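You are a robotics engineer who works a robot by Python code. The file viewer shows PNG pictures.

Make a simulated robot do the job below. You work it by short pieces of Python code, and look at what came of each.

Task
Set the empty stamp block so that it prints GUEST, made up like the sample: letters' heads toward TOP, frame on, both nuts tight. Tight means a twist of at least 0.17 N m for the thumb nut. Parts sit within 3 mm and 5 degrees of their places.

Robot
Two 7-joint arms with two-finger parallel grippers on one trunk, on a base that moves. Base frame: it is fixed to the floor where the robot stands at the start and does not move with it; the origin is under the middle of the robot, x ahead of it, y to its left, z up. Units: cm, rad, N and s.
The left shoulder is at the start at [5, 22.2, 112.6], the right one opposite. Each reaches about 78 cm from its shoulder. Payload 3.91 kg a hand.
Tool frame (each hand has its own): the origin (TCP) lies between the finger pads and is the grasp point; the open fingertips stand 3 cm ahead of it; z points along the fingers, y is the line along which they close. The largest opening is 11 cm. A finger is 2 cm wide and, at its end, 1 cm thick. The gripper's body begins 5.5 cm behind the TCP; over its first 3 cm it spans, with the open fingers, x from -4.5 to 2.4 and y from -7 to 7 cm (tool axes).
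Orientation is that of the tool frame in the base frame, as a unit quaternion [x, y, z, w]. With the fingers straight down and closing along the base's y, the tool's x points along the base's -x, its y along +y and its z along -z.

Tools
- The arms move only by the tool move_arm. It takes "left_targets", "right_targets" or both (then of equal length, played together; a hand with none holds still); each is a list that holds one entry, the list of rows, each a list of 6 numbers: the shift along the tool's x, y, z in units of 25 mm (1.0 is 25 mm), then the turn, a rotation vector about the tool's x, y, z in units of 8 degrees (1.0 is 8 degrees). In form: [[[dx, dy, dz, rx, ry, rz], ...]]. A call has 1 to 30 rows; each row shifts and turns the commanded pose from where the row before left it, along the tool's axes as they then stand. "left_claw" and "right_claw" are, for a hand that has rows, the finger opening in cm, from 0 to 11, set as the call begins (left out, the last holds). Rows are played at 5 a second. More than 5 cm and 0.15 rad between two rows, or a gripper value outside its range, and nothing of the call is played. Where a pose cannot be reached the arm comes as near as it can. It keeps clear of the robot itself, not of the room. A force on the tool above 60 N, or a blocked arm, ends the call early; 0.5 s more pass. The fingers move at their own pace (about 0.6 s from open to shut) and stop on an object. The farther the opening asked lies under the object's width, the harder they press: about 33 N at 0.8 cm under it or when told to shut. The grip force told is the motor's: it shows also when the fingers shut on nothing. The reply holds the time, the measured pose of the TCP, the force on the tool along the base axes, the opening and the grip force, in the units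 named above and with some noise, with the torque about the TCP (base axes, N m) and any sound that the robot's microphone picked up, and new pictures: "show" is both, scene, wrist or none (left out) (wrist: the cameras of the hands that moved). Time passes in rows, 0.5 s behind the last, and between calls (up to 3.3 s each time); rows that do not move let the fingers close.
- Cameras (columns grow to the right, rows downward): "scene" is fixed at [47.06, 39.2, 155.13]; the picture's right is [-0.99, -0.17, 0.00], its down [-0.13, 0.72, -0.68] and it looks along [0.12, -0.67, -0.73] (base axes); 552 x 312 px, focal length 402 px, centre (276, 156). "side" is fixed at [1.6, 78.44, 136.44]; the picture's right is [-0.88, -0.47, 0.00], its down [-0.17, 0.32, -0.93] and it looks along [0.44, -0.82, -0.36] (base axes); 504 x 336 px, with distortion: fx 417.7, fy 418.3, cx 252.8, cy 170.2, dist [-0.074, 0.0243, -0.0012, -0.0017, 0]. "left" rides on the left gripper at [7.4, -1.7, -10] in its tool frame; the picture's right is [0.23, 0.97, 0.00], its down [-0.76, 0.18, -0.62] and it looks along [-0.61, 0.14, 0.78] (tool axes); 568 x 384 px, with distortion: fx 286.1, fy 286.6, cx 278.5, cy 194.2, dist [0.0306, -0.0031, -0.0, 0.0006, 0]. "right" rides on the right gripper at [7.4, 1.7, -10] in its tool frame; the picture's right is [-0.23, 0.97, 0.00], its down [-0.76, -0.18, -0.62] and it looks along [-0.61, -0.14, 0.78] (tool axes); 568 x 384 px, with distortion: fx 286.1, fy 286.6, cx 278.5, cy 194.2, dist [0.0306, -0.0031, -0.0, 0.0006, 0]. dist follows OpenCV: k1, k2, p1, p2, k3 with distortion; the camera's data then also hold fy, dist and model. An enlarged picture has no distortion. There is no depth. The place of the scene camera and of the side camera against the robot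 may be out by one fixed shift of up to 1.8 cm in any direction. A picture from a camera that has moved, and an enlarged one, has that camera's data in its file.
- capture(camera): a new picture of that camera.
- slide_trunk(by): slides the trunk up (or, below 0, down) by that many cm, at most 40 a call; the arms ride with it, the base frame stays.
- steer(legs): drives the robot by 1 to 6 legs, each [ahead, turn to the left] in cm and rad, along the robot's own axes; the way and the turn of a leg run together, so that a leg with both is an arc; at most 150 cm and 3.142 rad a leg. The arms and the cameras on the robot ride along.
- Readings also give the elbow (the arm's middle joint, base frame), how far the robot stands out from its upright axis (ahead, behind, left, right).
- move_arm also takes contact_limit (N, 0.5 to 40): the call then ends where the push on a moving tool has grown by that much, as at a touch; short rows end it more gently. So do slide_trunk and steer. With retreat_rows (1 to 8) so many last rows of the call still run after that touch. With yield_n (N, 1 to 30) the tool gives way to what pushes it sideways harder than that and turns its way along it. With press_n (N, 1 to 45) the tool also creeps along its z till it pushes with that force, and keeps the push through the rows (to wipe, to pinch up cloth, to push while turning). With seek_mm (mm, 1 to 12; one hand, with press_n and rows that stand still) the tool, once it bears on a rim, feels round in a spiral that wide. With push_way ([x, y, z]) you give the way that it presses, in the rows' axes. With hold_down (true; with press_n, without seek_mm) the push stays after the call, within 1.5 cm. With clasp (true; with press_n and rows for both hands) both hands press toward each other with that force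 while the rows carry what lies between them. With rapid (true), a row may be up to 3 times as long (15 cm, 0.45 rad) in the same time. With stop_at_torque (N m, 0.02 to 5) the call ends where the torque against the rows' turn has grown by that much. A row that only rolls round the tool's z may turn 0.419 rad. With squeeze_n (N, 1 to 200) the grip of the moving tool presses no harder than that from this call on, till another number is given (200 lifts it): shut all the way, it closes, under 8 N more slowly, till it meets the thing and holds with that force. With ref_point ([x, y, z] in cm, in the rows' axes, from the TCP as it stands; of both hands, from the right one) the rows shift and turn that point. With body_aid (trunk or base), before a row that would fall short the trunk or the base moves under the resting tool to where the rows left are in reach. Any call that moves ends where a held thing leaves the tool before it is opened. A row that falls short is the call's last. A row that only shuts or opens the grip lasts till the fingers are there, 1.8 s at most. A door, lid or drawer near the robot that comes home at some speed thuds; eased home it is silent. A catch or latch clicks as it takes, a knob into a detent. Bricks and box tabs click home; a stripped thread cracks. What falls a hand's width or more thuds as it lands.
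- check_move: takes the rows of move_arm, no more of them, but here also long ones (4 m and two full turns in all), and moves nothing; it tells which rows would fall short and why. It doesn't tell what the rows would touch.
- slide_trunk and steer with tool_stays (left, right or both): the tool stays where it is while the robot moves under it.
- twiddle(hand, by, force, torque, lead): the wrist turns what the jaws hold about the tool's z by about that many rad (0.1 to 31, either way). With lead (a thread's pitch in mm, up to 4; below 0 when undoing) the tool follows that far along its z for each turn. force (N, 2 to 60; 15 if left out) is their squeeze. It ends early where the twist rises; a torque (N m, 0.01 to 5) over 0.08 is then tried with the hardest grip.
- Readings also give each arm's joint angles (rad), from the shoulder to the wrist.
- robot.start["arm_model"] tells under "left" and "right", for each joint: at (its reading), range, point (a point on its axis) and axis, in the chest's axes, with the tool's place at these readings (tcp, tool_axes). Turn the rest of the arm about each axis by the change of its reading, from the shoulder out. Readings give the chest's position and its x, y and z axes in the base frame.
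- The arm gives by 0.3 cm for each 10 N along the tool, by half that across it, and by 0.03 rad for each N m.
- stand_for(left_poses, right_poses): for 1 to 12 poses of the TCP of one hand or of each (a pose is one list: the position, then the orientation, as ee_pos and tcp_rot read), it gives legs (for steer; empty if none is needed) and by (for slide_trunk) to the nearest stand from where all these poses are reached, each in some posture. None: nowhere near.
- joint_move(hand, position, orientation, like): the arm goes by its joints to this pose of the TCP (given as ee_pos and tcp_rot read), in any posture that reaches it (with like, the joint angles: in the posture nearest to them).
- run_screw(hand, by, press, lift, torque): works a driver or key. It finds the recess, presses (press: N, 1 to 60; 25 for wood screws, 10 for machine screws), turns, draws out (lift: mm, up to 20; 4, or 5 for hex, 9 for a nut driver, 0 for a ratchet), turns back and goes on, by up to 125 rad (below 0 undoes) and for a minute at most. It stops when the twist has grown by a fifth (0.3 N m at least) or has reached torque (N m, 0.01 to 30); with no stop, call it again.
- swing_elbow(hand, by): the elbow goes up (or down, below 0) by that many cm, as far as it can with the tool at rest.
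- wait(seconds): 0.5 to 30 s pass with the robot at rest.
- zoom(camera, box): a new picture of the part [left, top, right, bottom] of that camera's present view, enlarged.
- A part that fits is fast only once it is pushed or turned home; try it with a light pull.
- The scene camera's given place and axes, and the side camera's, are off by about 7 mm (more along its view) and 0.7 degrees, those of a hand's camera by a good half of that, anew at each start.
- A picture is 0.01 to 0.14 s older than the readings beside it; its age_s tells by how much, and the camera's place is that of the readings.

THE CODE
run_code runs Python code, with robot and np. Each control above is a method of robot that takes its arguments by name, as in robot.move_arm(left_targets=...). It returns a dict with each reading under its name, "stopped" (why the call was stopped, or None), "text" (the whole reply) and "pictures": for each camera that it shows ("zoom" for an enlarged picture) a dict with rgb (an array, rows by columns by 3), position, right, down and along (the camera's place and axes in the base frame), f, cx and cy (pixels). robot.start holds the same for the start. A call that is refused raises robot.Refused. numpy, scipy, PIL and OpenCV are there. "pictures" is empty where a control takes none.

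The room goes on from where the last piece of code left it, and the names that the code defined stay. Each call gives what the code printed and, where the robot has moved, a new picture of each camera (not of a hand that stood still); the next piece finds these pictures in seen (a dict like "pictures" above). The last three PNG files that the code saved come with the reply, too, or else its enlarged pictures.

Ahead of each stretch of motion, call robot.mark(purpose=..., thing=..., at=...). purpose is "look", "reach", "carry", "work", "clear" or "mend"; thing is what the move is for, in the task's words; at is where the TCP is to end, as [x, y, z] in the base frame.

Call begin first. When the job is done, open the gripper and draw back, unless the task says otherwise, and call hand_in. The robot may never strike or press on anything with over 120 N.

Request:
begin()

```text
The code runs in /workdir/runs/start0.
t: 0.0
left_ee_pos: [39.83, 6.69, 120.63]
left_tcp_rot: [-0.001, 1.0, -0.001, 0.0]
left_ft_force: [-0.3, 0.2, 0.0]
left_moment: [0.0, 0.02, 0.03]
left_width: 11.02
left_gripper_force: 0.0
left_joint angles: [2.065, 0.349, -1.326, 1.438, 2.019, -2.011, 1.251]
left_elbow: [30.24, 30.95, 126.41]
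right_ee_pos: [34.45, -21.18, 111.58]
right_tcp_rot: [0.0, 1.0, 0.0, 0.001]
right_ft_force: [-0.2, 0.8, 0.1]
right_moment: [0.01, 0.01, 0.01]
right_width: 11.02
right_gripper_force: 0.1
right_joint angles: [1.792, 0.911, -1.175, 2.019, -1.169, 2.011, -1.915]
right_elbow: [24.13, -44.65, 117.76]
trunk travel left (down, up): [-36.8, 11.4]
robot x, y, heading: [0.04, -0.26, -0.003]
stands out: [44.3, 29.3, 37.3, 51.4]
chest position: [-0.02, 0.0, 112.65]
chest axes: [[1.0, 0.0, 0.0], [0.0, 1.0, 0.0], [0.0, 0.0, 1.0]]
at 0 s; pictures: scene, right, left, side
```

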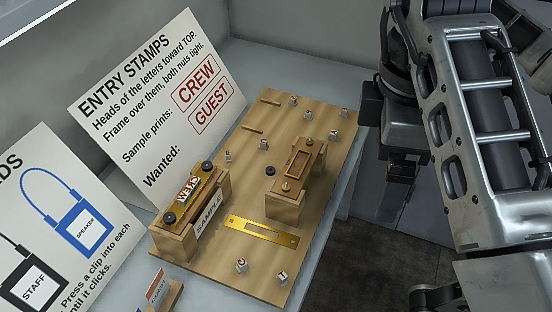

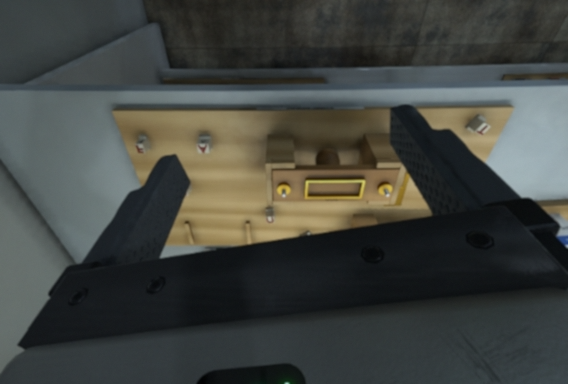

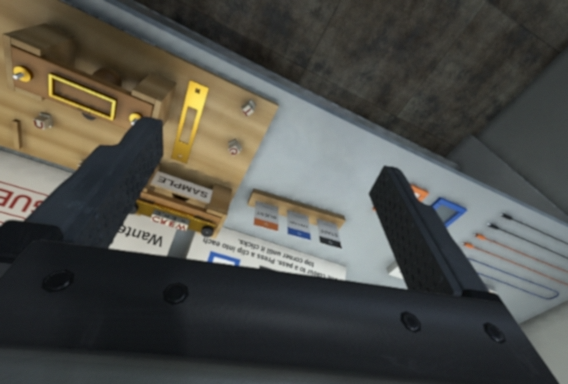

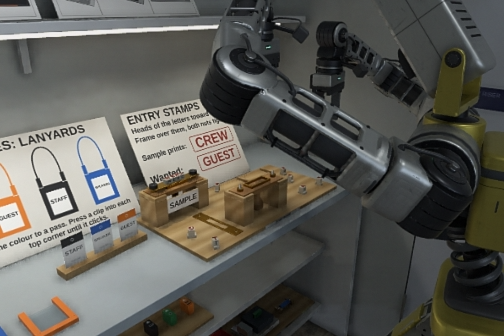

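```python
from PIL import Image
import cv2, json
print(robot.start.keys())
print(robot.start['arm_model'])
def save(p,name):
    Image.fromarray(np.asarray(p['rgb']).astype(np.uint8)).save(name)
def zoom(cam,box,name=None):
    r=robot.zoom(camera=cam,box=box)
    p=r['pictures']['zoom']
    if name: save(p,name)
    return p
z1=zoom('scene',[130,70,380,312],'z1.png')
print({k:(v if k!='rgb' else np.asarray(v).shape) for k,v in z1.items()})
z2=zoom('scene',[145,150,245,260],'z2.png')
z3=zoom('scene',[250,125,350,235],'z3.png')
for c,p in robot.start['pictures'].items(): print(c,{k:(v if k!='rgb' else np.asarray(v).shape) for k,v in p.items()})
```

```text
dict_keys(['stopped', 'text', 't', 'left_ee_pos', 'left_tcp_rot', 'left_ft_force', 'left_moment', 'left_width', 'left_gripper_force', 'left_joint angles', 'left_elbow', 'right_ee_pos', 'right_tcp_rot', 'right_ft_force', 'right_moment', 'right_width', 'right_gripper_force', 'right_joint angles', 'right_elbow', 'trunk travel left (down, up)', 'robot x, y, heading', 'stands out', 'chest position', 'chest axes', 'pictures', 'arm_model'])
{'left': {'at': [2.0649, 0.34907, -1.32662, 1.43728, 2.01952, -2.0101, 1.25088], 'range': [[-1.15192, 2.96706], [-0.40143, 2.56563], [-2.56563, 2.56563], [0.03491, 2.51327], [-2.86234, 2.86234], [-2.00713, 2.00713], [-3.00197, 3.00197]], 'point': [[5.0, 15.78, 0.0], [5.0, 22.22, 0.0], [12.39, 25.28, 3.98], [29.98, 30.58, 14.0], [34.21, 23.59, 18.71], [39.81, 6.78, 27.06], [39.81, 6.78, 21.56]], 'axis': [[0.0, -1.0, 0.0], [-0.4742, 0.0, 0.8804], [-0.8273, -0.342, -0.4456], [0.5329, -0.2271, -0.8151], [-0.2861, 0.8582, -0.4262], [-0.9487, -0.3162, 0.0001], [-0.0002, 0.0009, 1.0]], 'slides': [False, False, False, False, False, False, False], 'tcp': [39.81, 6.76, 8.06], 'tool_axes': [[-1.0, -0.0017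, -0.0002], [-0.0017, 1.0, -0.0009], [0.0002, -0.0009, -1.0]]}, 'right': {'at': [1.7928, 0.91193, -1.17426, 2.01917, -1.1685, 2.00992, -1.91515], 'range': [[-1.15192, 2.96706], [-0.40143, 2.56563], [-2.56563, 2.56563], [0.03491, 2.51327], [-2.86234, 2.86234], [-2.00713, 2.00713], [-3.00197, 3.00197]], 'point': [[5.0, -15.78, 0.0], [5.0, -22.22, 0.0], [10.33, -29.28, 1.2], [24.03, -44.62, 5.09], [28.46, -37.71, 9.72], [34.44, -21.03, 18.06], [34.45, -21.03, 12.56]], 'axis': [[0.0, -1.0, 0.0], [0.2202, 0.0, -0.9754], [0.5972, -0.7907, 0.1348], [-0.501, -0.2365, 0.8325], [0.3055, 0.8517, 0.4258], [-0.9412, 0.3378, -0.0003], [0.0005, 0.0005, -1.0]], 'slides': [False, False, False, False, False, False, False], 'tcp': [34.45, -21.02, -0.94], 'tool_axes': [[-1.0, 0.0002, -0.0005], [0.0002, 1.0, 0.0005], [0.0005, 0.0005, -1.0]]}}
{'position': array([ 47.06,  39.2 , 155.13]), 'right': array([-0.9852, -0.1712,  0.    ]), 'down': array([-0.1253,  0.7211, -0.6814]), 'along': array([ 0.1167, -0.6713, -0.7319]), 'f': 518.8, 'cx': 303.1, 'cy': 110.9, 'age_s': 0.082, 'rgb': (312, 552, 3)}
scene {'position': array([ 47.06,  39.2 , 155.13]), 'right': array([-0.9852, -0.1712,  0.    ]), 'down': array([-0.1253,  0.7211, -0.6814]), 'along': array([ 0.1167, -0.6713, -0.7319]), 'f': 402.4, 'cx': 276.0, 'cy': 156.0, 'age_s': 0.082, 'rgb': (312, 552, 3)}
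right {'position': array([ 27.  , -19.22, 121.7 ]), 'right': array([ 2.265e-01,  9.740e-01, -1.000e-04]), 'down': array([ 0.7618, -0.1772,  0.6231]), 'along': array([ 0.6069, -0.1412, -0.7821]), 'f': 286.1, 'cx': 278.5, 'cy': 194.2, 'fy': 286.6, 'dist': array([ 0.0306, -0.0031, -0.    ,  0.0006,  0.    ]), 'model': 'radial', 'age_s': 0.086, 'rgb': (384, 568, 3)}
left {'position': array([ 32.47,   5.11, 130.64]), 'right': array([-0.23  ,  0.9731, -0.0014]), 'down': array([0.7616, 0.1809, 0.6223]), 'along': array([ 0.6059,  0.1421, -0.7828]), 'f': 286.1, 'cx': 278.5, 'cy': 194.2, 'fy': 286.6, 'dist': array([ 0.0306, -0.0031, -0.    ,  0.0006,  0.    ]), 'model': 'radial', 'age_s': 0.085, 'rgb': (384, 568, 3)}
side {'position': array([  1.6 ,  78.44, 136.44]), 'right': array([-0.8815, -0.4722,  0.    ]), 'down': array([-0.1719,  0.3208, -0.9314]), 'along': array([ 0.4398, -0.821 , -0.364 ]), 'f': 417.7, 'cx': 252.8, 'cy': 170.2, 'fy': 418.3, 'dist': array([-0.074 ,  0.0243, -0.0012, -0.0017,  0.    ]), 'model': 'radial', 'age_s': 0.079, 'rgb': (336, 504, 3)}
at 0 s; pictures: z1.png, z2.png, z3.png
```

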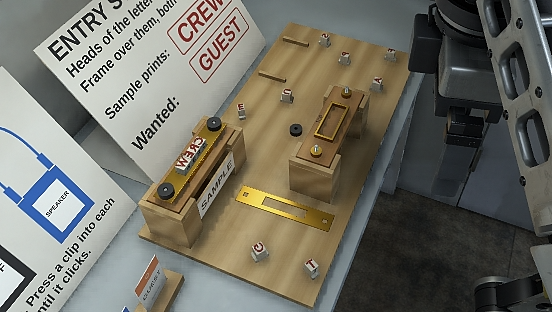

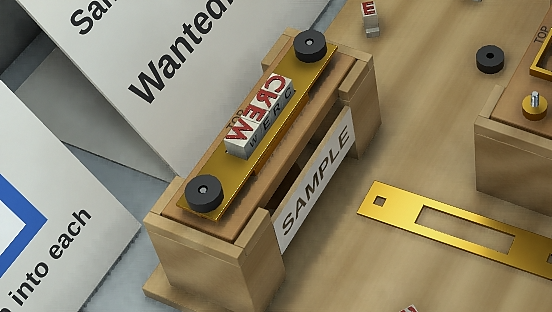

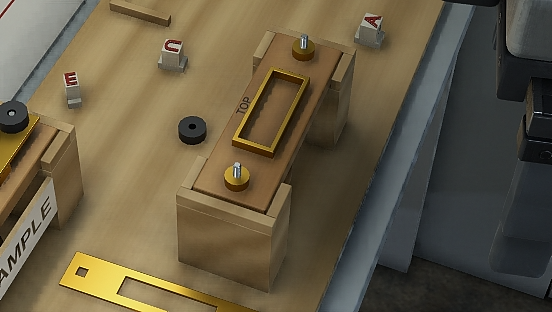

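```python
def up(p,k=2):
    a=np.asarray(p['rgb']).astype(np.uint8)
    return cv2.resize(a,None,fx=k,fy=k,interpolation=cv2.INTER_CUBIC)
def zc(cam,c,k=6):
    W,H={'scene':(552,312),'side':(504,336),'left':(568,384),'right':(568,384)}[cam]
    w,h=W/k,H/k
    l=min(max(c[0]-w/2,0),W-w); t=min(max(c[1]-h/2,0),H-h)
    return zoom(cam,[l,t,l+w,t+h])
def sv(a,name): Image.fromarray(a).save(name)
Z={}
Z['s_sample']=zc('scene',(190,192))
Z['s_far']=zc('scene',(305,118))
Z['s_near']=zc('scene',(262,256),5)
sv(up(Z['s_sample'],2.5),'a.png');sv(up(Z['s_far'],2.5),'b.png');sv(up(Z['s_near'],2.5),'c.png')
```

```text
at 0 s; pictures: a.png, b.png, c.png
```

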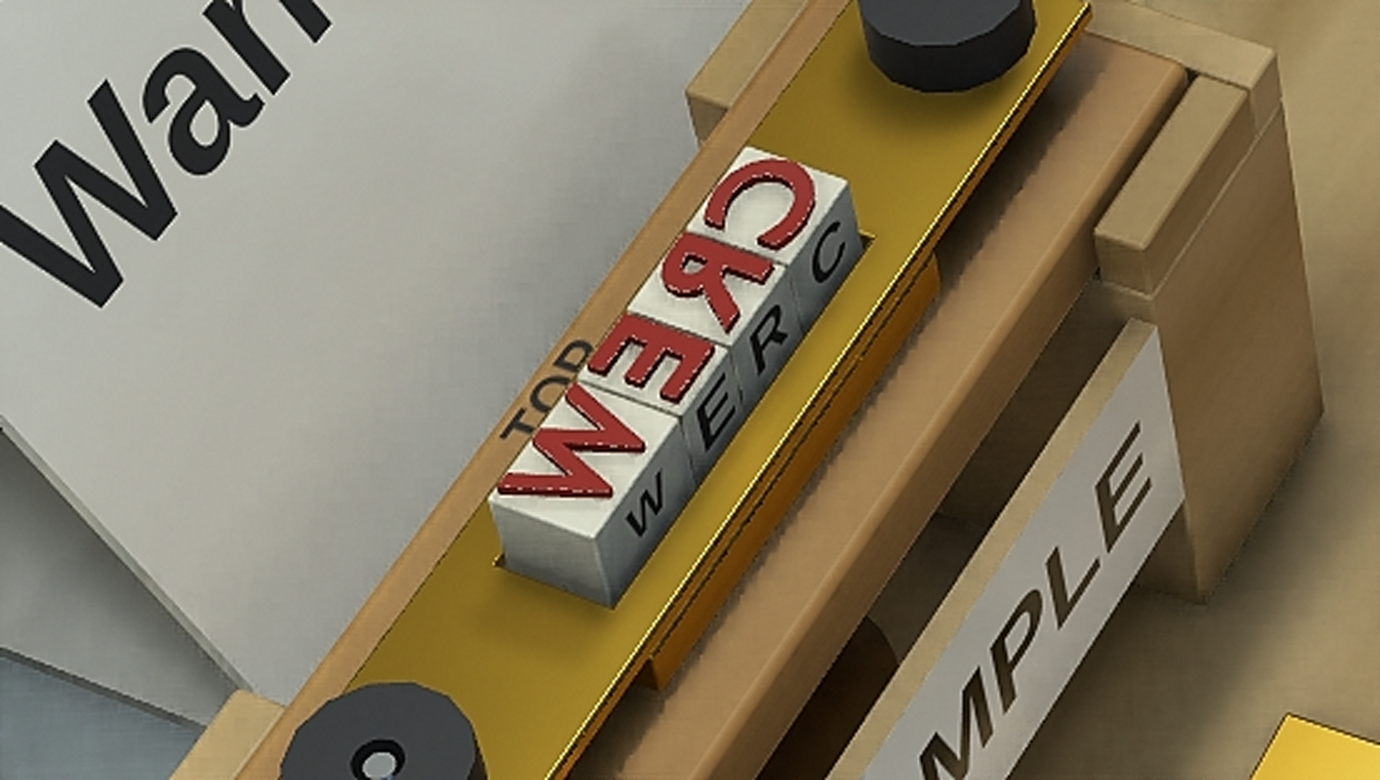

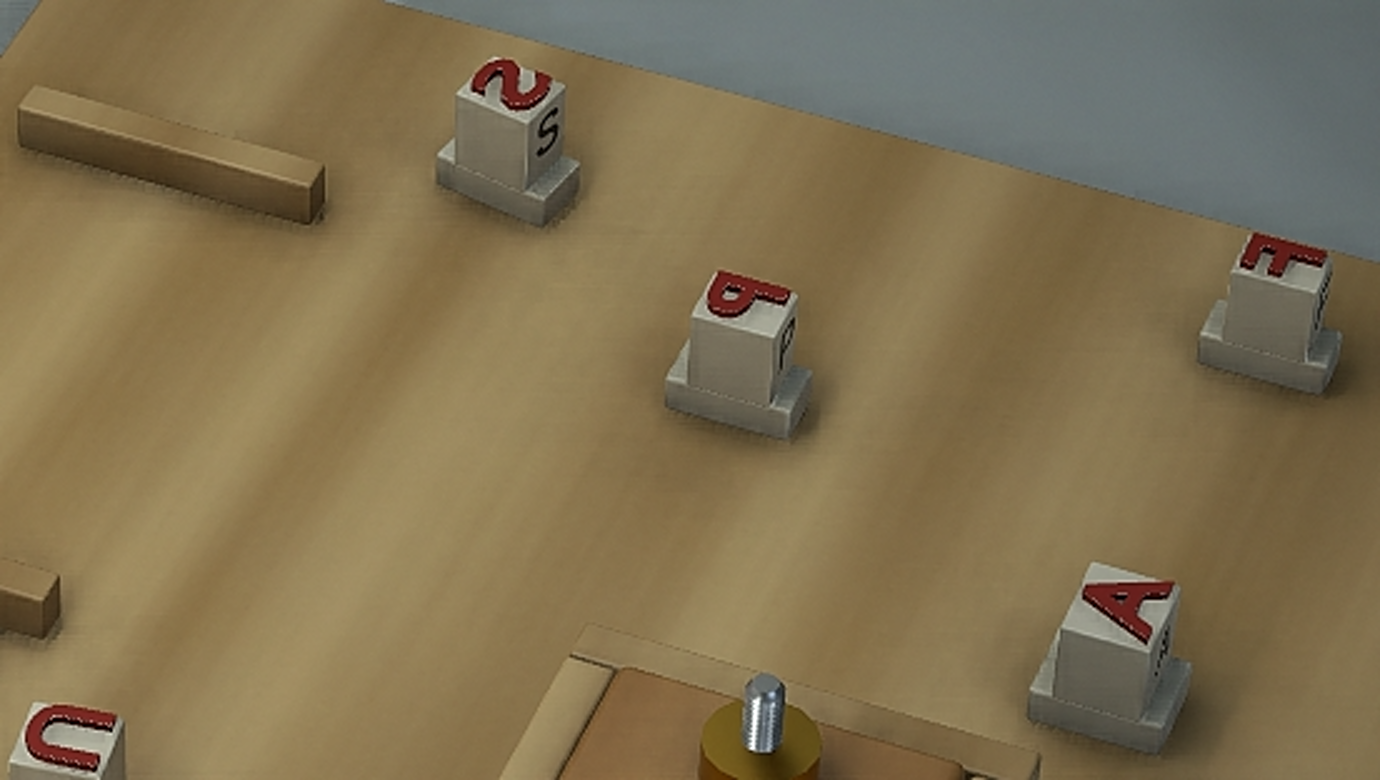

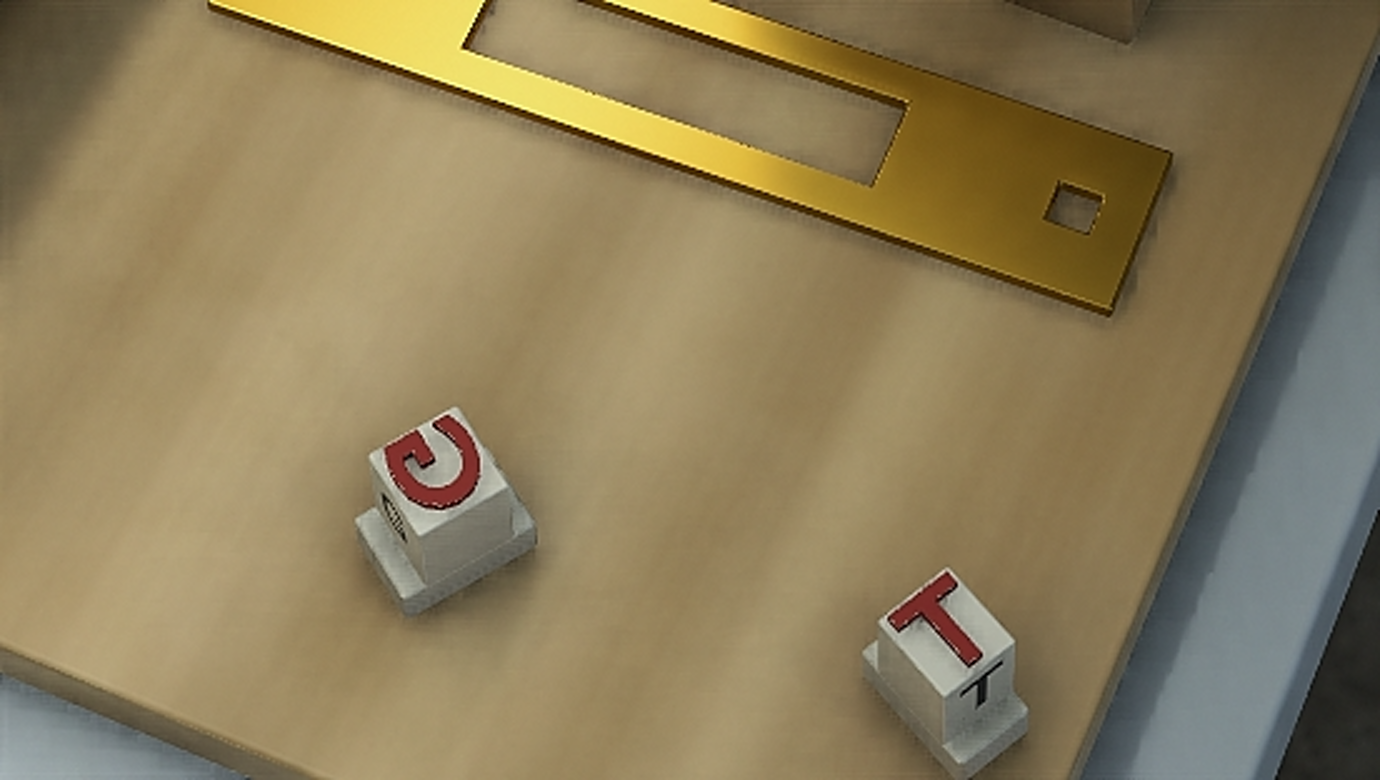

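```python
Z['s_mid']=zc('scene',(255,155))
Z['s_block']=zc('scene',(297,166),5)
Z['d_all']=zc('side',(240,205),2.4)
sv(up(Z['s_mid'],2.5),'a.png');sv(up(Z['s_block'],2.5),'b.png');sv(up(Z['d_all'],2.7),'c.png')
```

```text
at 0 s; pictures: a.png, b.png, c.png
```

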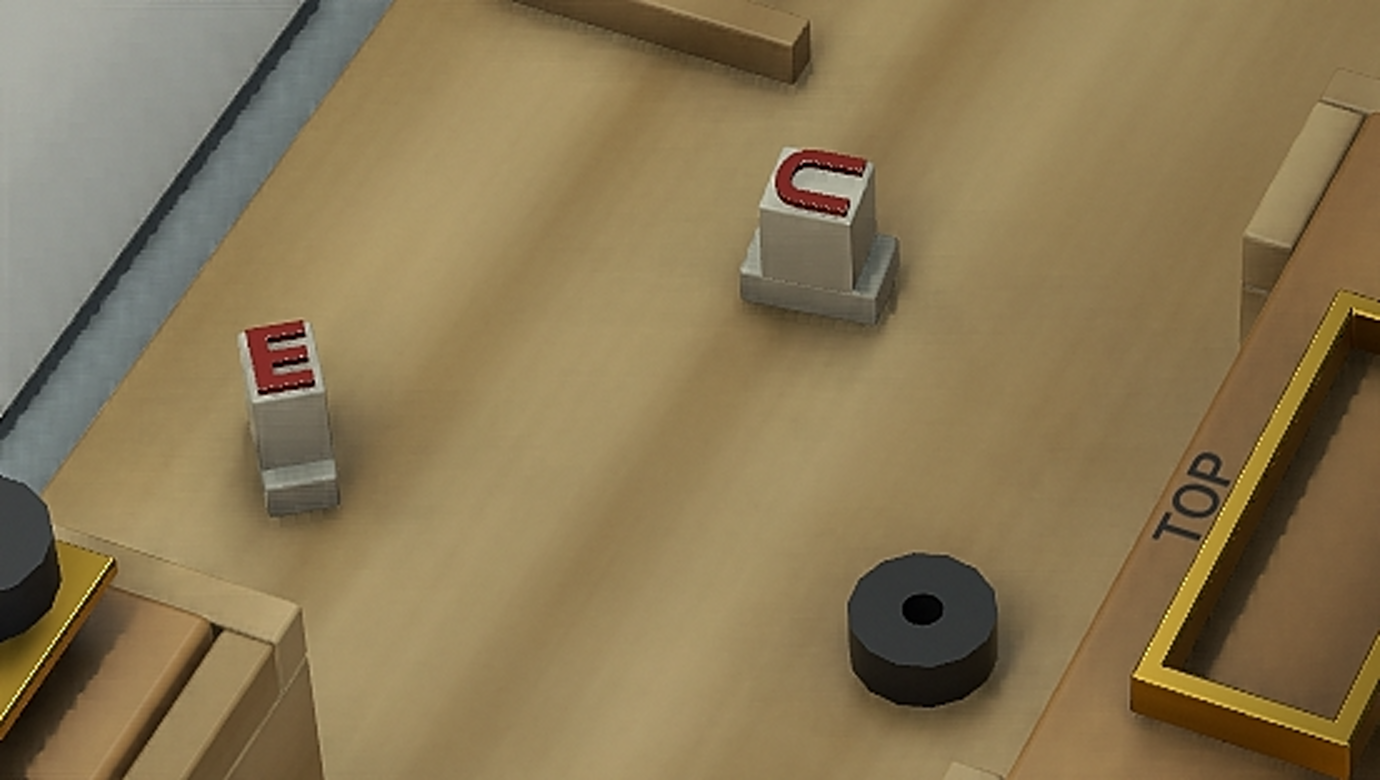

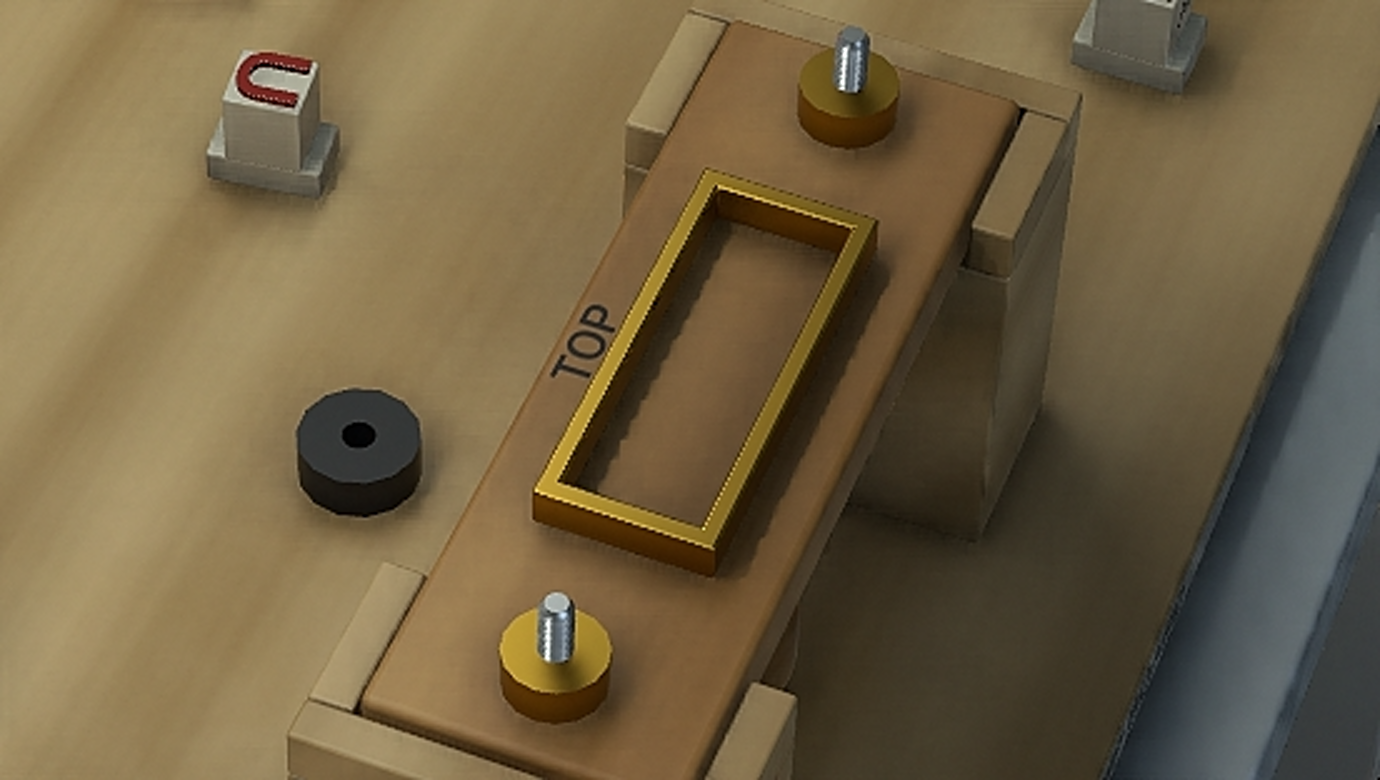

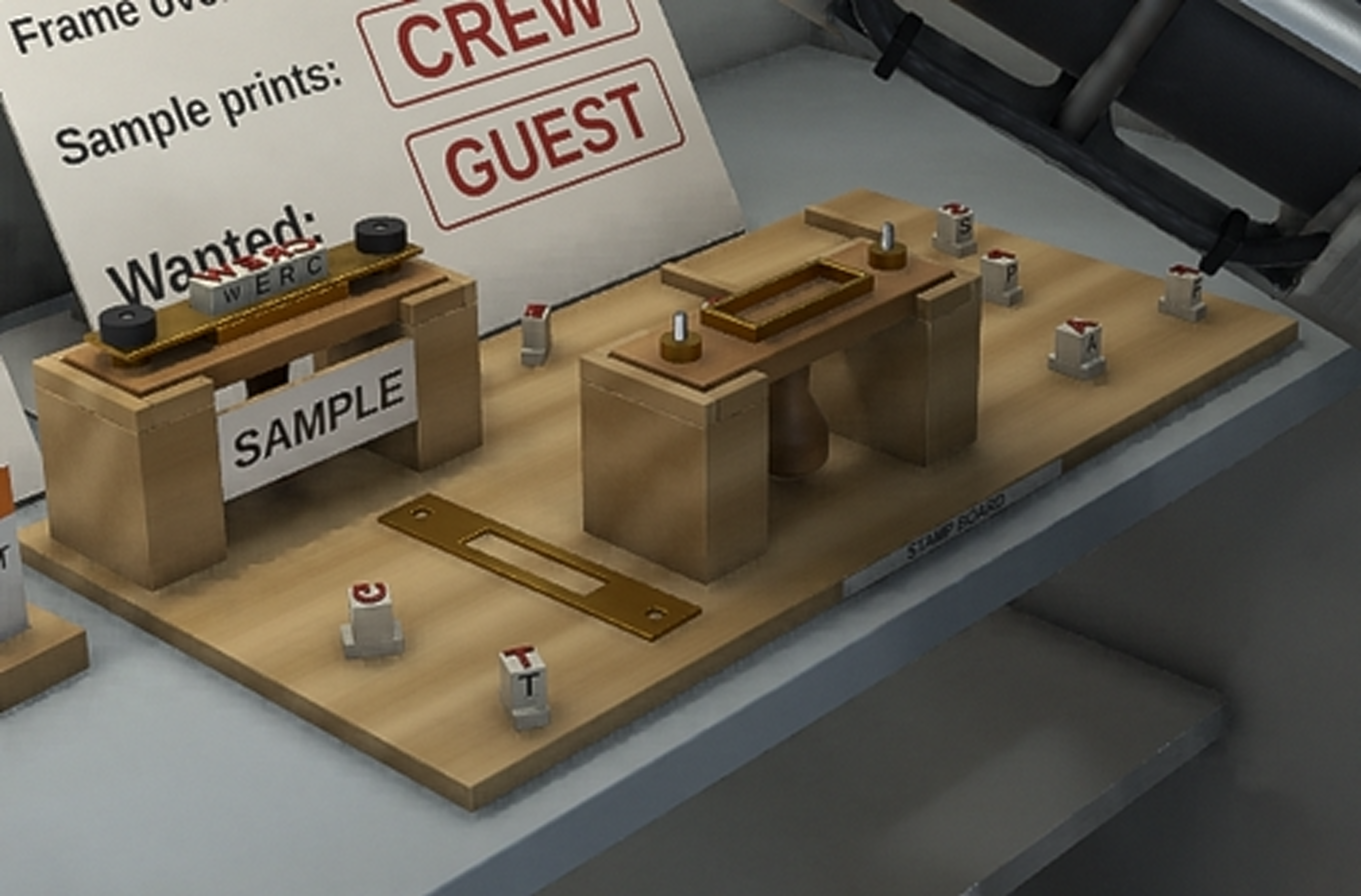

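```python
Z['r_all']=zc('right',(310,170),1.4)
Z['l_all']=zc('left',(140,130),2)
Z['r_block']=zc('right',(335,180),3.5)
sv(up(Z['r_all'],2.4),'a.png');sv(up(Z['l_all'],2.4),'b.png');sv(up(Z['r_block'],2.4),'c.png')
```

```text
at 0 s; pictures: a.png, b.png, c.png
```

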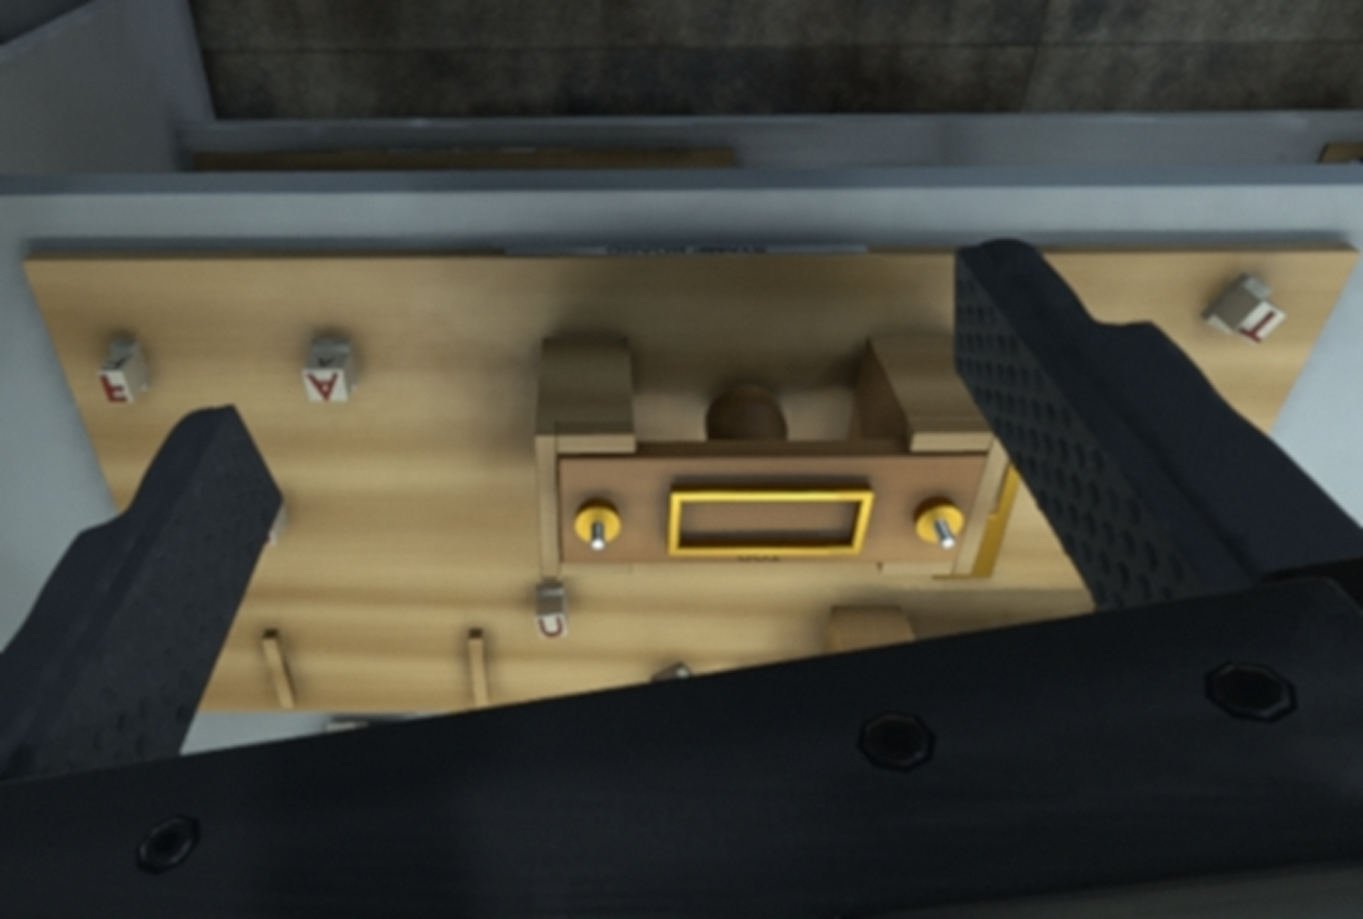

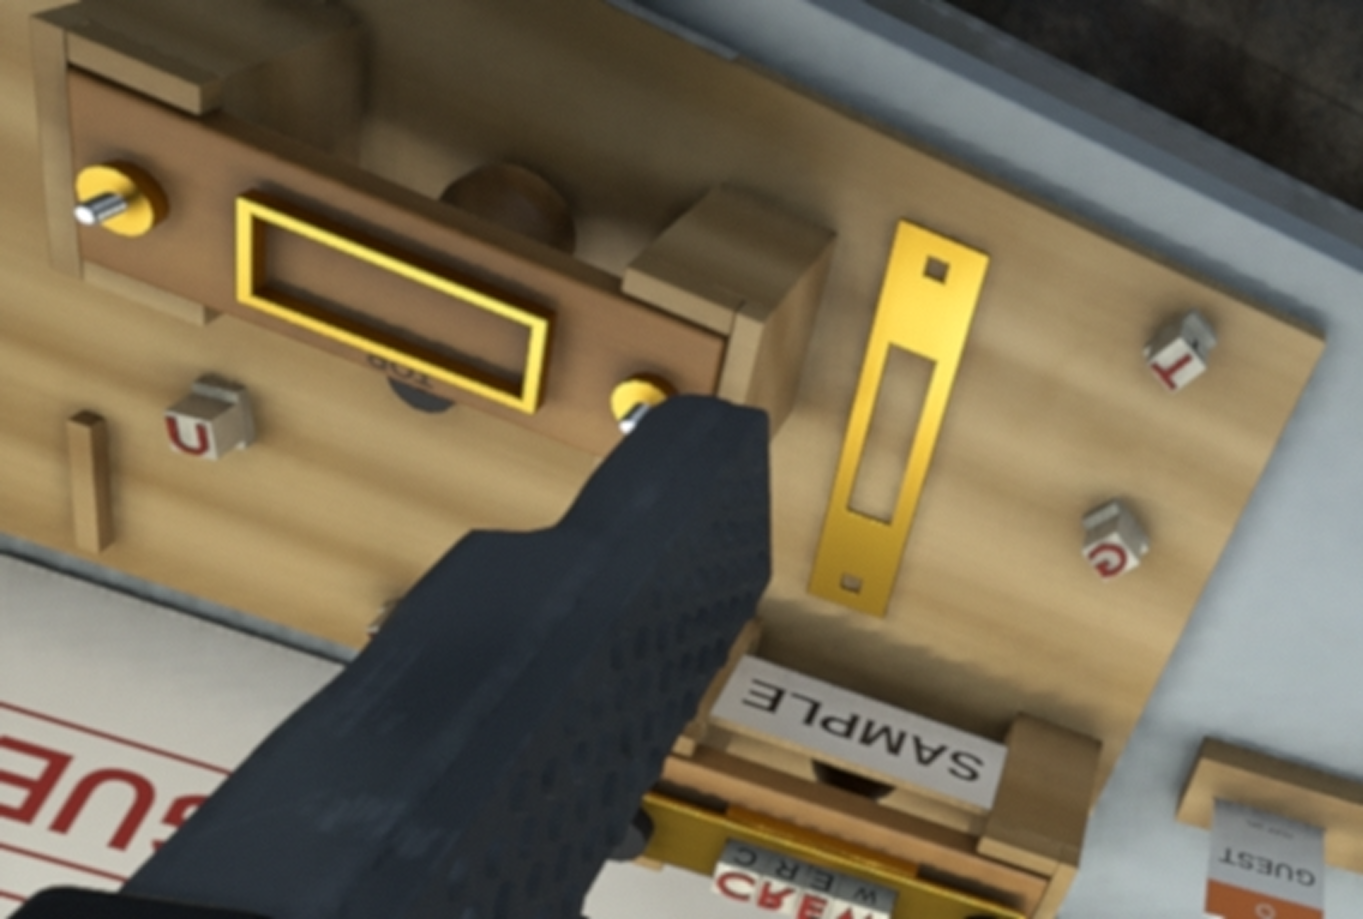

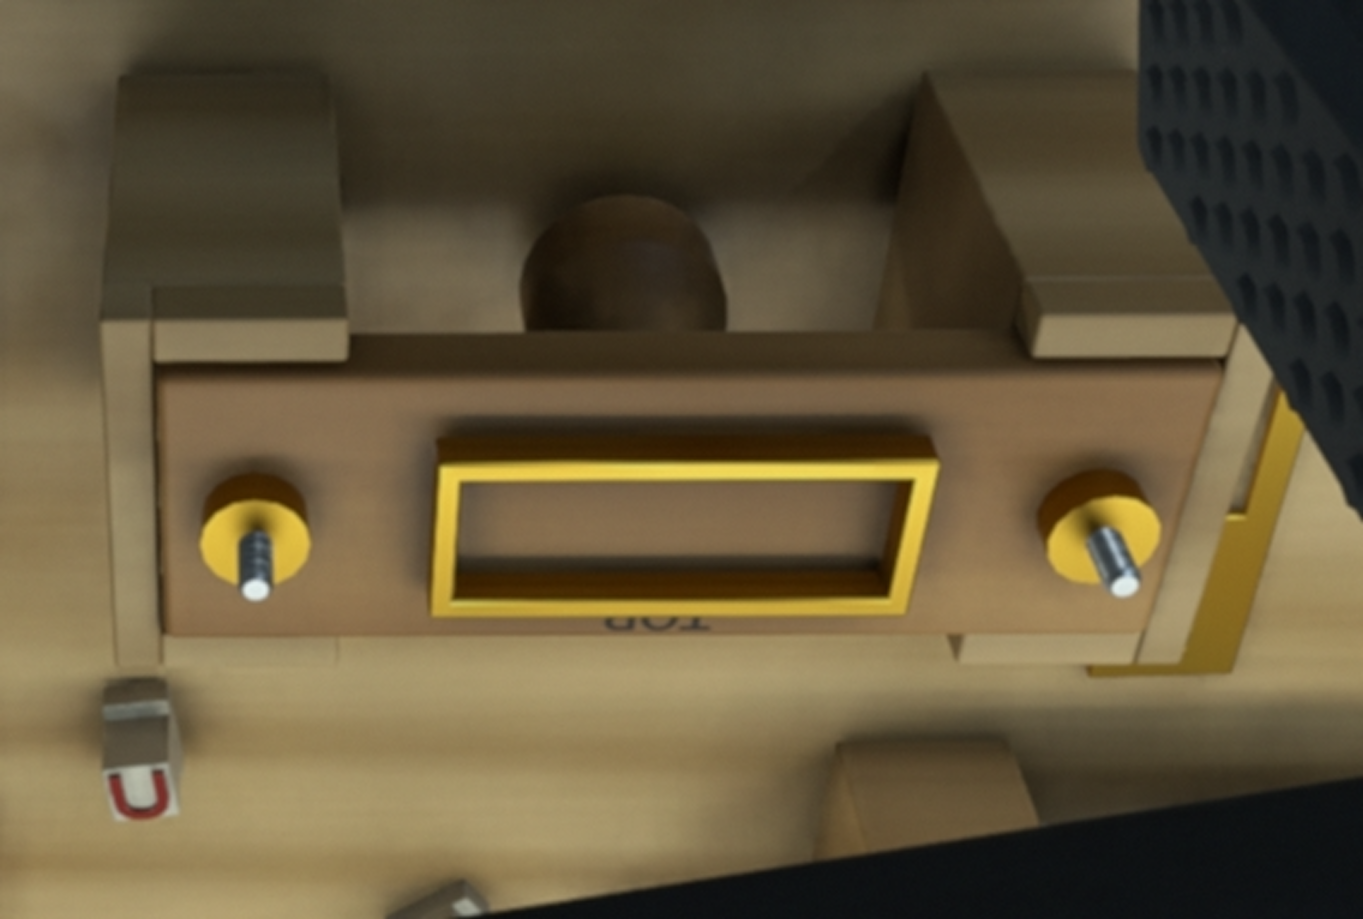

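```python
Z['d_1']=zc('side',(205,200),5)
Z['d_2']=zc('side',(270,195),5)
Z['s_all']=zc('scene',(255,195),1.4)
sv(up(Z['d_1'],2.7),'a.png');sv(up(Z['d_2'],2.7),'b.png');sv(up(Z['s_all'],2.7),'c.png')
```

```text
at 0 s; pictures: a.png, b.png, c.png
```

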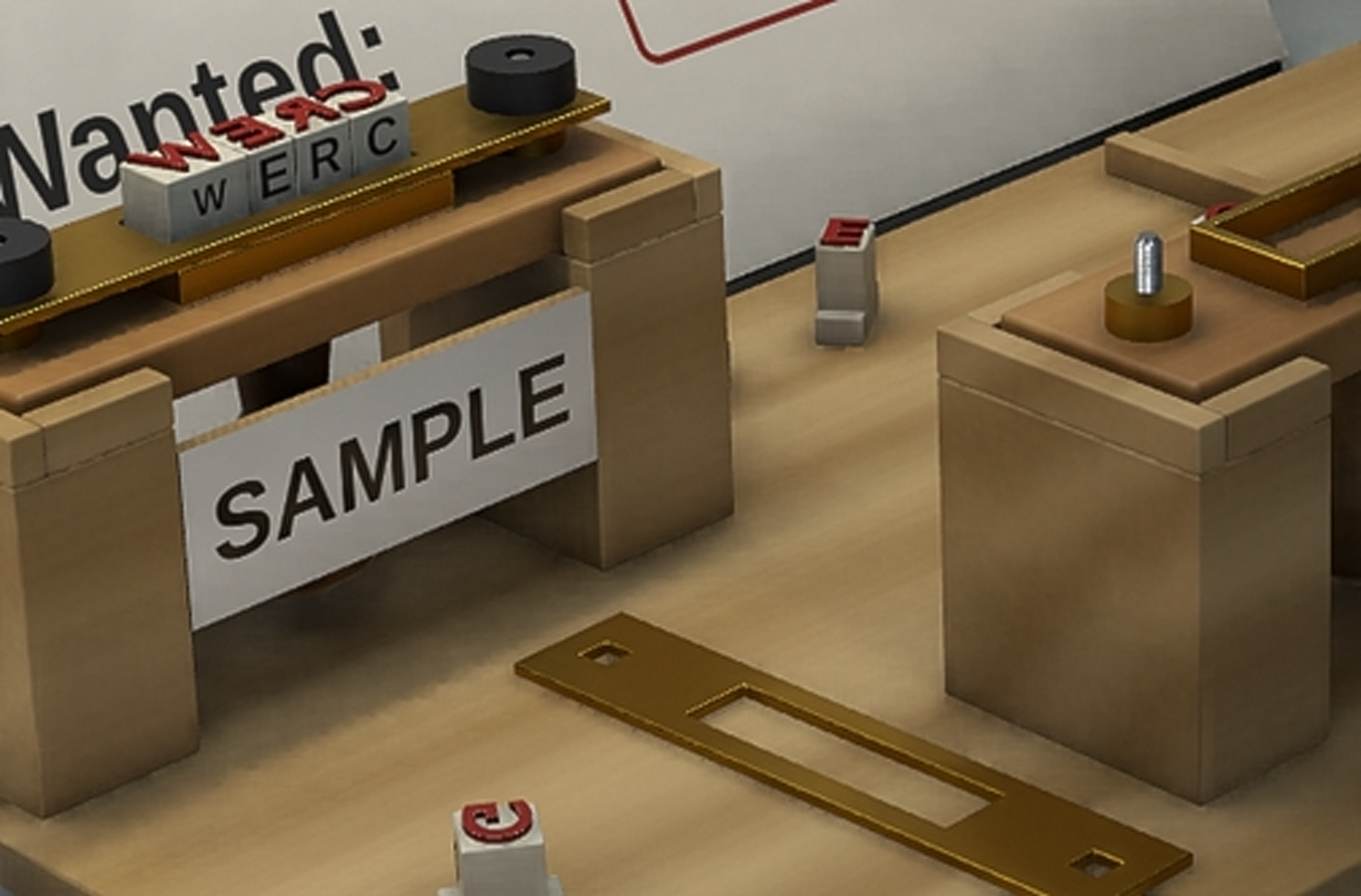

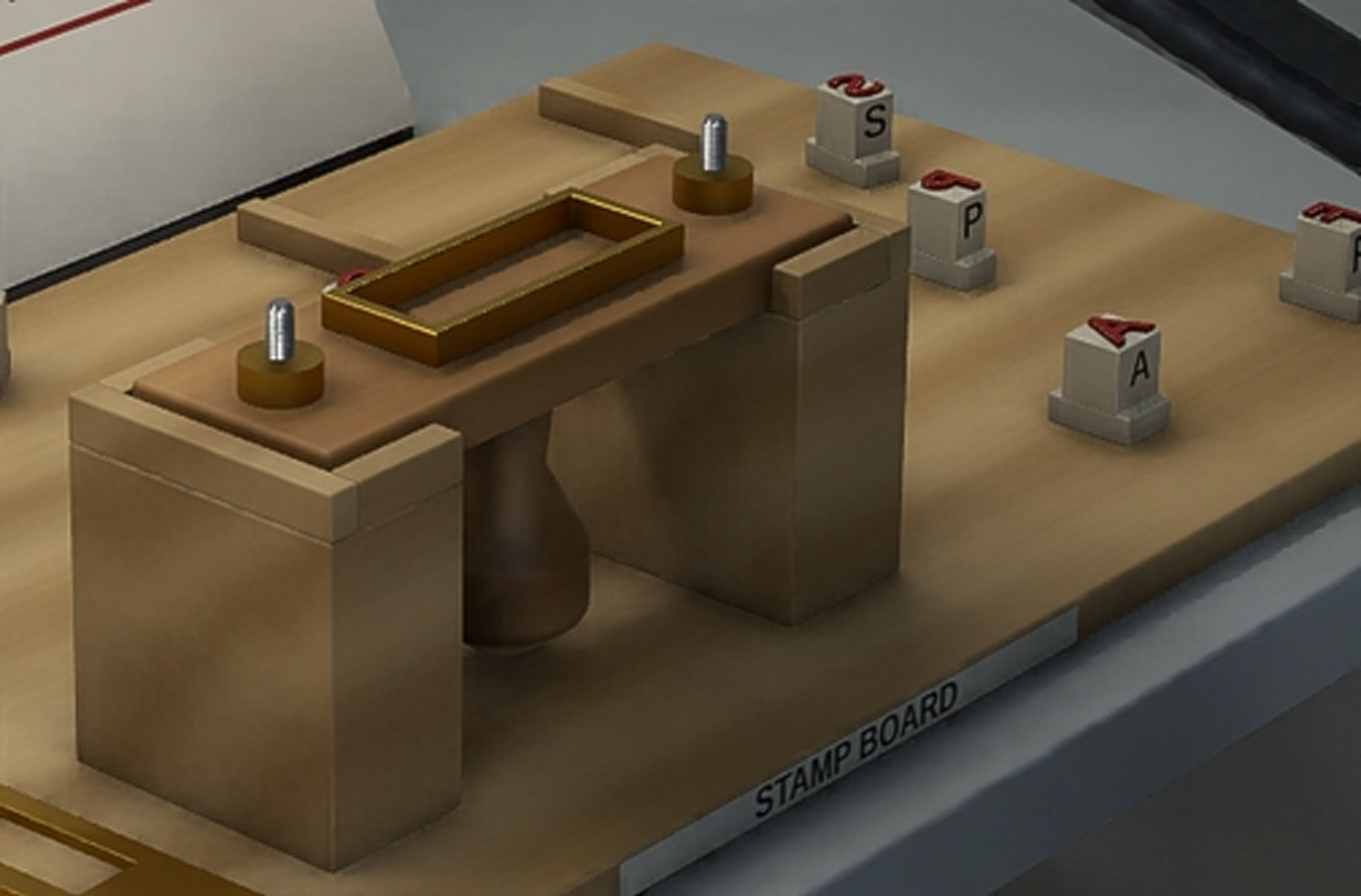

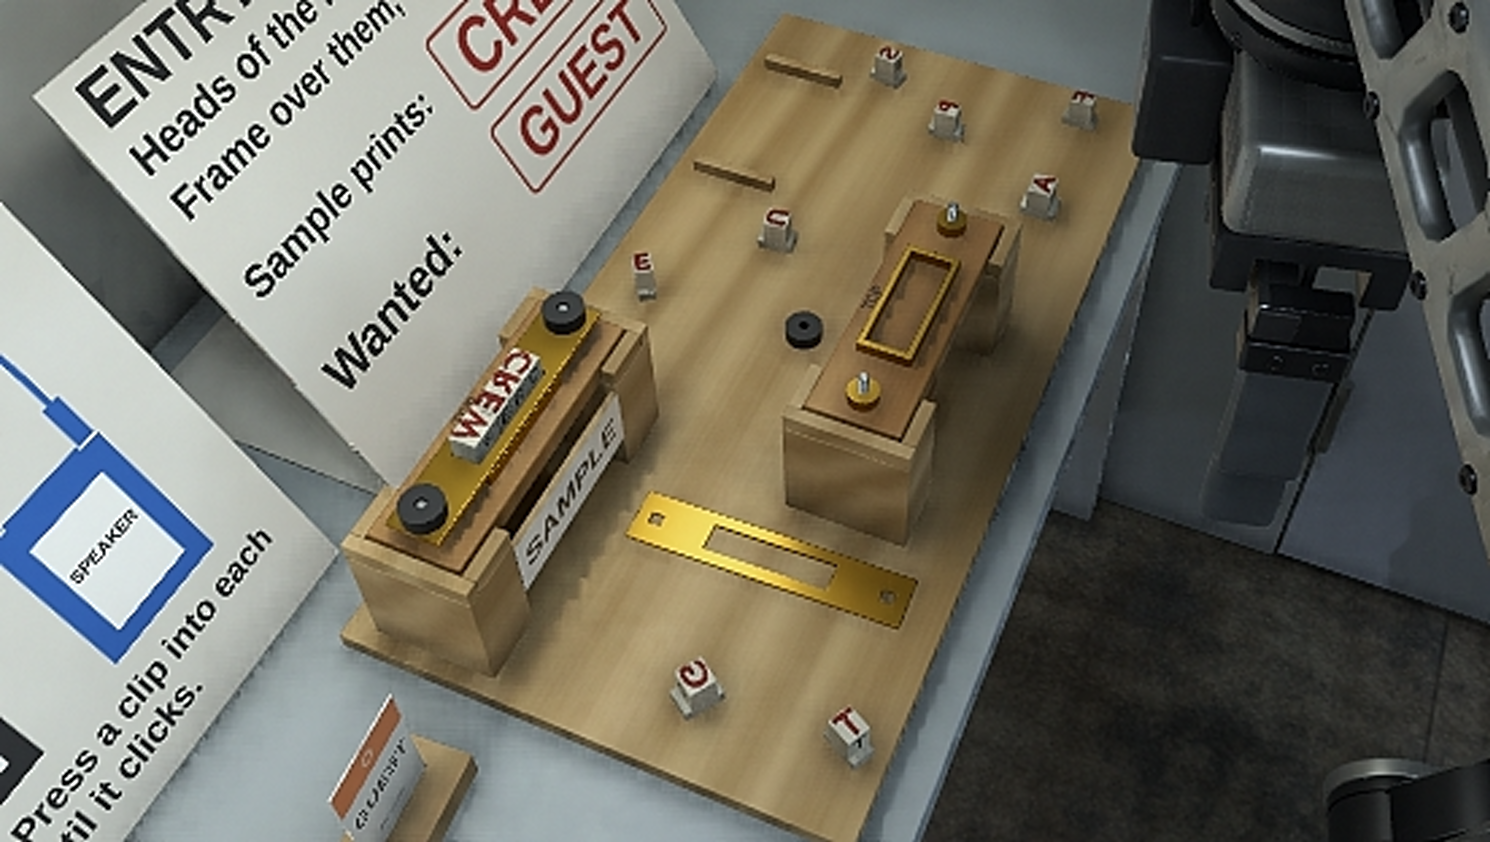

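```python
from scipy.spatial.transform import Rotation as Rot
from scipy.optimize import least_squares
np.set_printoptions(precision=3,suppress=True,linewidth=150)
def camRT(p):
    R=np.array([p['right'],p['down'],p['along']],float).T
    U,_,Vt=np.linalg.svd(R); return U@Vt,np.array(p['position'],float)
def ray0(p,uv):
    R,t=camRT(p); d=R@np.array([(uv[0]-p['cx'])/p['f'],(uv[1]-p['cy'])/p.get('fy',p['f']),1]); return t,d/np.linalg.norm(d)
def tri(rays):
    A=np.zeros((3,3));b=np.zeros(3)
    for t,d in rays:
        M=np.eye(3)-np.outer(d,d);A+=M;b+=M@t
    X=np.linalg.solve(A,b)
    return X,[np.linalg.norm(np.cross(X-t,d)) for t,d in rays]
for k,p in Z.items(): print(k,{a:b for a,b in p.items() if a!='rgb'})
K={'s_block':2.5,'d_2':2.7,'r_block':2.4,'l_all':2.4,'s_all':2.7,'d_all':2.7,'r_all':2.4,'s_near':2.5,'s_far':2.5,'s_mid':2.5,'d_1':2.7,'s_sample':2.5}
obs0={
'rimTR':{'s_block':(706,169),'d_2':(573,190),'r_block':(432,616),'l_all':(237,301)},
'rimBR':{'s_block':(879,219),'d_2':(684,225),'r_block':(440,463),'l_all':(238,198)},
'rimBL':{'s_block':(715,548),'d_2':(437,335),'r_block':(939,460),'l_all':(549,320)},
'rimTL':{'s_block':(533,488),'d_2':(322,293),'r_block':(906,613),'l_all':(535,413)},
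'studR':{'s_block':(853,34),'d_2':(714,117),'r_block':(255,589),'l_all':(86,214)},
'studL':{'s_block':(556,602),'d_2':(280,301),'r_block':(1125,584)},
'boardBL':{'d_all':(472,790),'r_all':(1358,250),'l_all':(1325,339)},
'boardBR':{'d_all':(1298,322),'r_all':(23,261)},
'boardTR':{'d_2':(660,41),'s_all':(785,14)},
'T':{'s_near':(946,631),'d_all':(522,657),'r_all':(1260,322),'l_all':(1176,366)},
'G':{'s_near':(440,470),'d_1':(497,820),'l_all':(1110,553)},
'U':{'s_mid':(817,185),'r_block':(141,793),'l_all':(190,434)},
'A':{'s_far':(1120,606),'d_2':(1112,329),'r_all':(326,385)},
'F':{'s_far':(1282,260),'d_all':(1184,272),'r_all':(117,387)},
'S':{'s_far':(511,86),'d_2':(855,85)},
'P':{'s_far':(744,303),'d_2':(947,184)},
'E':{'s_mid':(282,360),'d_1':(846,233)},
'frBR':{'s_near':(1172,153),'d_1':(1192,855),'l_all':(902,220)},
'frBL':{'s_near':(1111,311),'d_all':(654,638),'l_all':(989,257)},
'frTL':{'s_near':(208,3),'d_1':(515,665),'l_all':(884,617)},
'frTR':{'s_all':(650,491),'d_1':(621,613),'l_all':(809,592)},
}
P0={}
for n,o in obs0.items():
    X,e=tri([ray0(Z[k],np.array(uv)/K[k]) for k,uv in o.items()]);P0[n]=X
    print(n,X,np.array(e))
```

```text
s_sample {'position': array([ 47.06,  39.2 , 155.13]), 'right': array([-0.985, -0.171,  0.   ]), 'down': array([-0.125,  0.721, -0.681]), 'along': array([ 0.117, -0.671, -0.732]), 'f': 2414.5, 'cx': 792.0, 'cy': -60.0, 'age_s': 0.082}
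s_far {'position': array([ 47.06,  39.2 , 155.13]), 'right': array([-0.985, -0.171,  0.   ]), 'down': array([-0.125,  0.721, -0.681]), 'along': array([ 0.117, -0.671, -0.732]), 'f': 2414.5, 'cx': 102.0, 'cy': 384.0, 'age_s': 0.082}
s_near {'position': array([ 47.06,  39.2 , 155.13]), 'right': array([-0.985, -0.171,  0.   ]), 'down': array([-0.125,  0.721, -0.681]), 'along': array([ 0.117, -0.671, -0.732]), 'f': 2012.1, 'cx': 346.0, 'cy': -344.0, 'age_s': 0.082}
s_mid {'position': array([ 47.06,  39.2 , 155.13]), 'right': array([-0.985, -0.171,  0.   ]), 'down': array([-0.125,  0.721, -0.681]), 'along': array([ 0.117, -0.671, -0.732]), 'f': 2414.5, 'cx': 402.0, 'cy': 162.0, 'age_s': 0.082}
s_block {'position': array([ 47.06,  39.2 , 155.13]), 'right': array([-0.985, -0.171,  0.   ]), 'down': array([-0.125,  0.721, -0.681]), 'along': array([ 0.117, -0.671, -0.732]), 'f': 2012.1, 'cx': 171.0, 'cy': 106.0, 'age_s': 0.082}
d_all {'position': array([  1.6 ,  78.44, 136.44]), 'right': array([-0.881, -0.472,  0.   ]), 'down': array([-0.172,  0.321, -0.931]), 'along': array([ 0.44 , -0.821, -0.364]), 'f': 982.2, 'cx': 282.1, 'cy': 82.8, 'age_s': 0.079}
r_all {'position': array([ 27.  , -19.22, 121.7 ]), 'right': array([ 0.227,  0.974, -0.   ]), 'down': array([ 0.762, -0.177,  0.623]), 'along': array([ 0.607, -0.141, -0.782]), 'f': 403.4, 'cx': 241.6, 'cy': 224.8, 'age_s': 0.086}
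l_all {'position': array([ 32.47,   5.11, 130.64]), 'right': array([-0.23 ,  0.973, -0.001]), 'down': array([0.762, 0.181, 0.622]), 'along': array([ 0.606,  0.142, -0.783]), 'f': 576.0, 'cx': 552.2, 'cy': 319.0, 'age_s': 0.085}
r_block {'position': array([ 27.  , -19.22, 121.7 ]), 'right': array([ 0.227,  0.974, -0.   ]), 'down': array([ 0.762, -0.177,  0.623]), 'along': array([ 0.607, -0.141, -0.782]), 'f': 1001.0, 'cx': 88.1, 'cy': 240.8, 'age_s': 0.086}
d_1 {'position': array([  1.6 ,  78.44, 136.44]), 'right': array([-0.881, -0.472,  0.   ]), 'down': array([-0.172,  0.321, -0.931]), 'along': array([ 0.44 , -0.821, -0.364]), 'f': 2053.2, 'cx': 488.0, 'cy': 18.6, 'age_s': 0.079}
d_2 {'position': array([  1.6 ,  78.44, 136.44]), 'right': array([-0.881, -0.472,  0.   ]), 'down': array([-0.172,  0.321, -0.931]), 'along': array([ 0.44 , -0.821, -0.364]), 'f': 2055.8, 'cx': 166.6, 'cy': 43.3, 'age_s': 0.079}
s_all {'position': array([ 47.06,  39.2 , 155.13]), 'right': array([-0.985, -0.171,  0.   ]), 'down': array([-0.125,  0.721, -0.681]), 'along': array([ 0.117, -0.671, -0.732]), 'f': 563.5, 'cx': 305.4, 'cy': 101.4, 'age_s': 0.082}
rimTR [ 52.689 -21.786  91.303] [0.494 0.633 0.558 0.761]
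rimBR [ 49.618 -21.102  91.307] [0.487 0.594 0.523 0.756]
rimBL [ 51.398 -13.373  91.232] [0.44  0.471 0.471 0.634]
rimTL [ 54.484 -14.06   91.275] [0.481 0.461 0.537 0.62 ]
studR [ 50.486 -24.311  92.523] [0.513 0.597 0.544 0.713]
studL [ 53.427 -10.883  92.348] [0.546 0.232 0.371]
boardBL [50.761  9.628 81.271] [0.165 0.361 0.493]
boardBR [ 37.342 -46.586  81.36 ] [0.463 0.463]
boardTR [ 67.056 -56.829  80.189] [0.123 0.123]
T [51.804  4.431 84.031] [0.267 0.237 0.5   0.507]
G [60.103  2.99  83.94 ] [0.163 0.236 0.264]
U [ 61.964 -29.07   84.869] [0.396 0.84  0.505]
A [ 45.07  -35.359  84.269] [0.748 0.497 0.471]
F [ 42.953 -44.53   84.265] [0.9   0.618 0.635]
S [ 57.781 -49.885  82.903] [0.187 0.187]
P [ 52.716 -44.392  82.952] [0.183 0.183]
E [ 70.457 -25.825  83.05 ] [0.053 0.053]
frBR [49.899 -5.925 81.556] [0.318 0.371 0.525]
frBL [50.47  -2.883 81.535] [0.248 0.39  0.531]
frTL [66.416 -5.916 81.752] [0.25  0.415 0.44 ]
frTR [65.822 -8.967 81.796] [0.31  0.449 0.49 ]
at 0 s; pictures: none, as the robot has not moved
```

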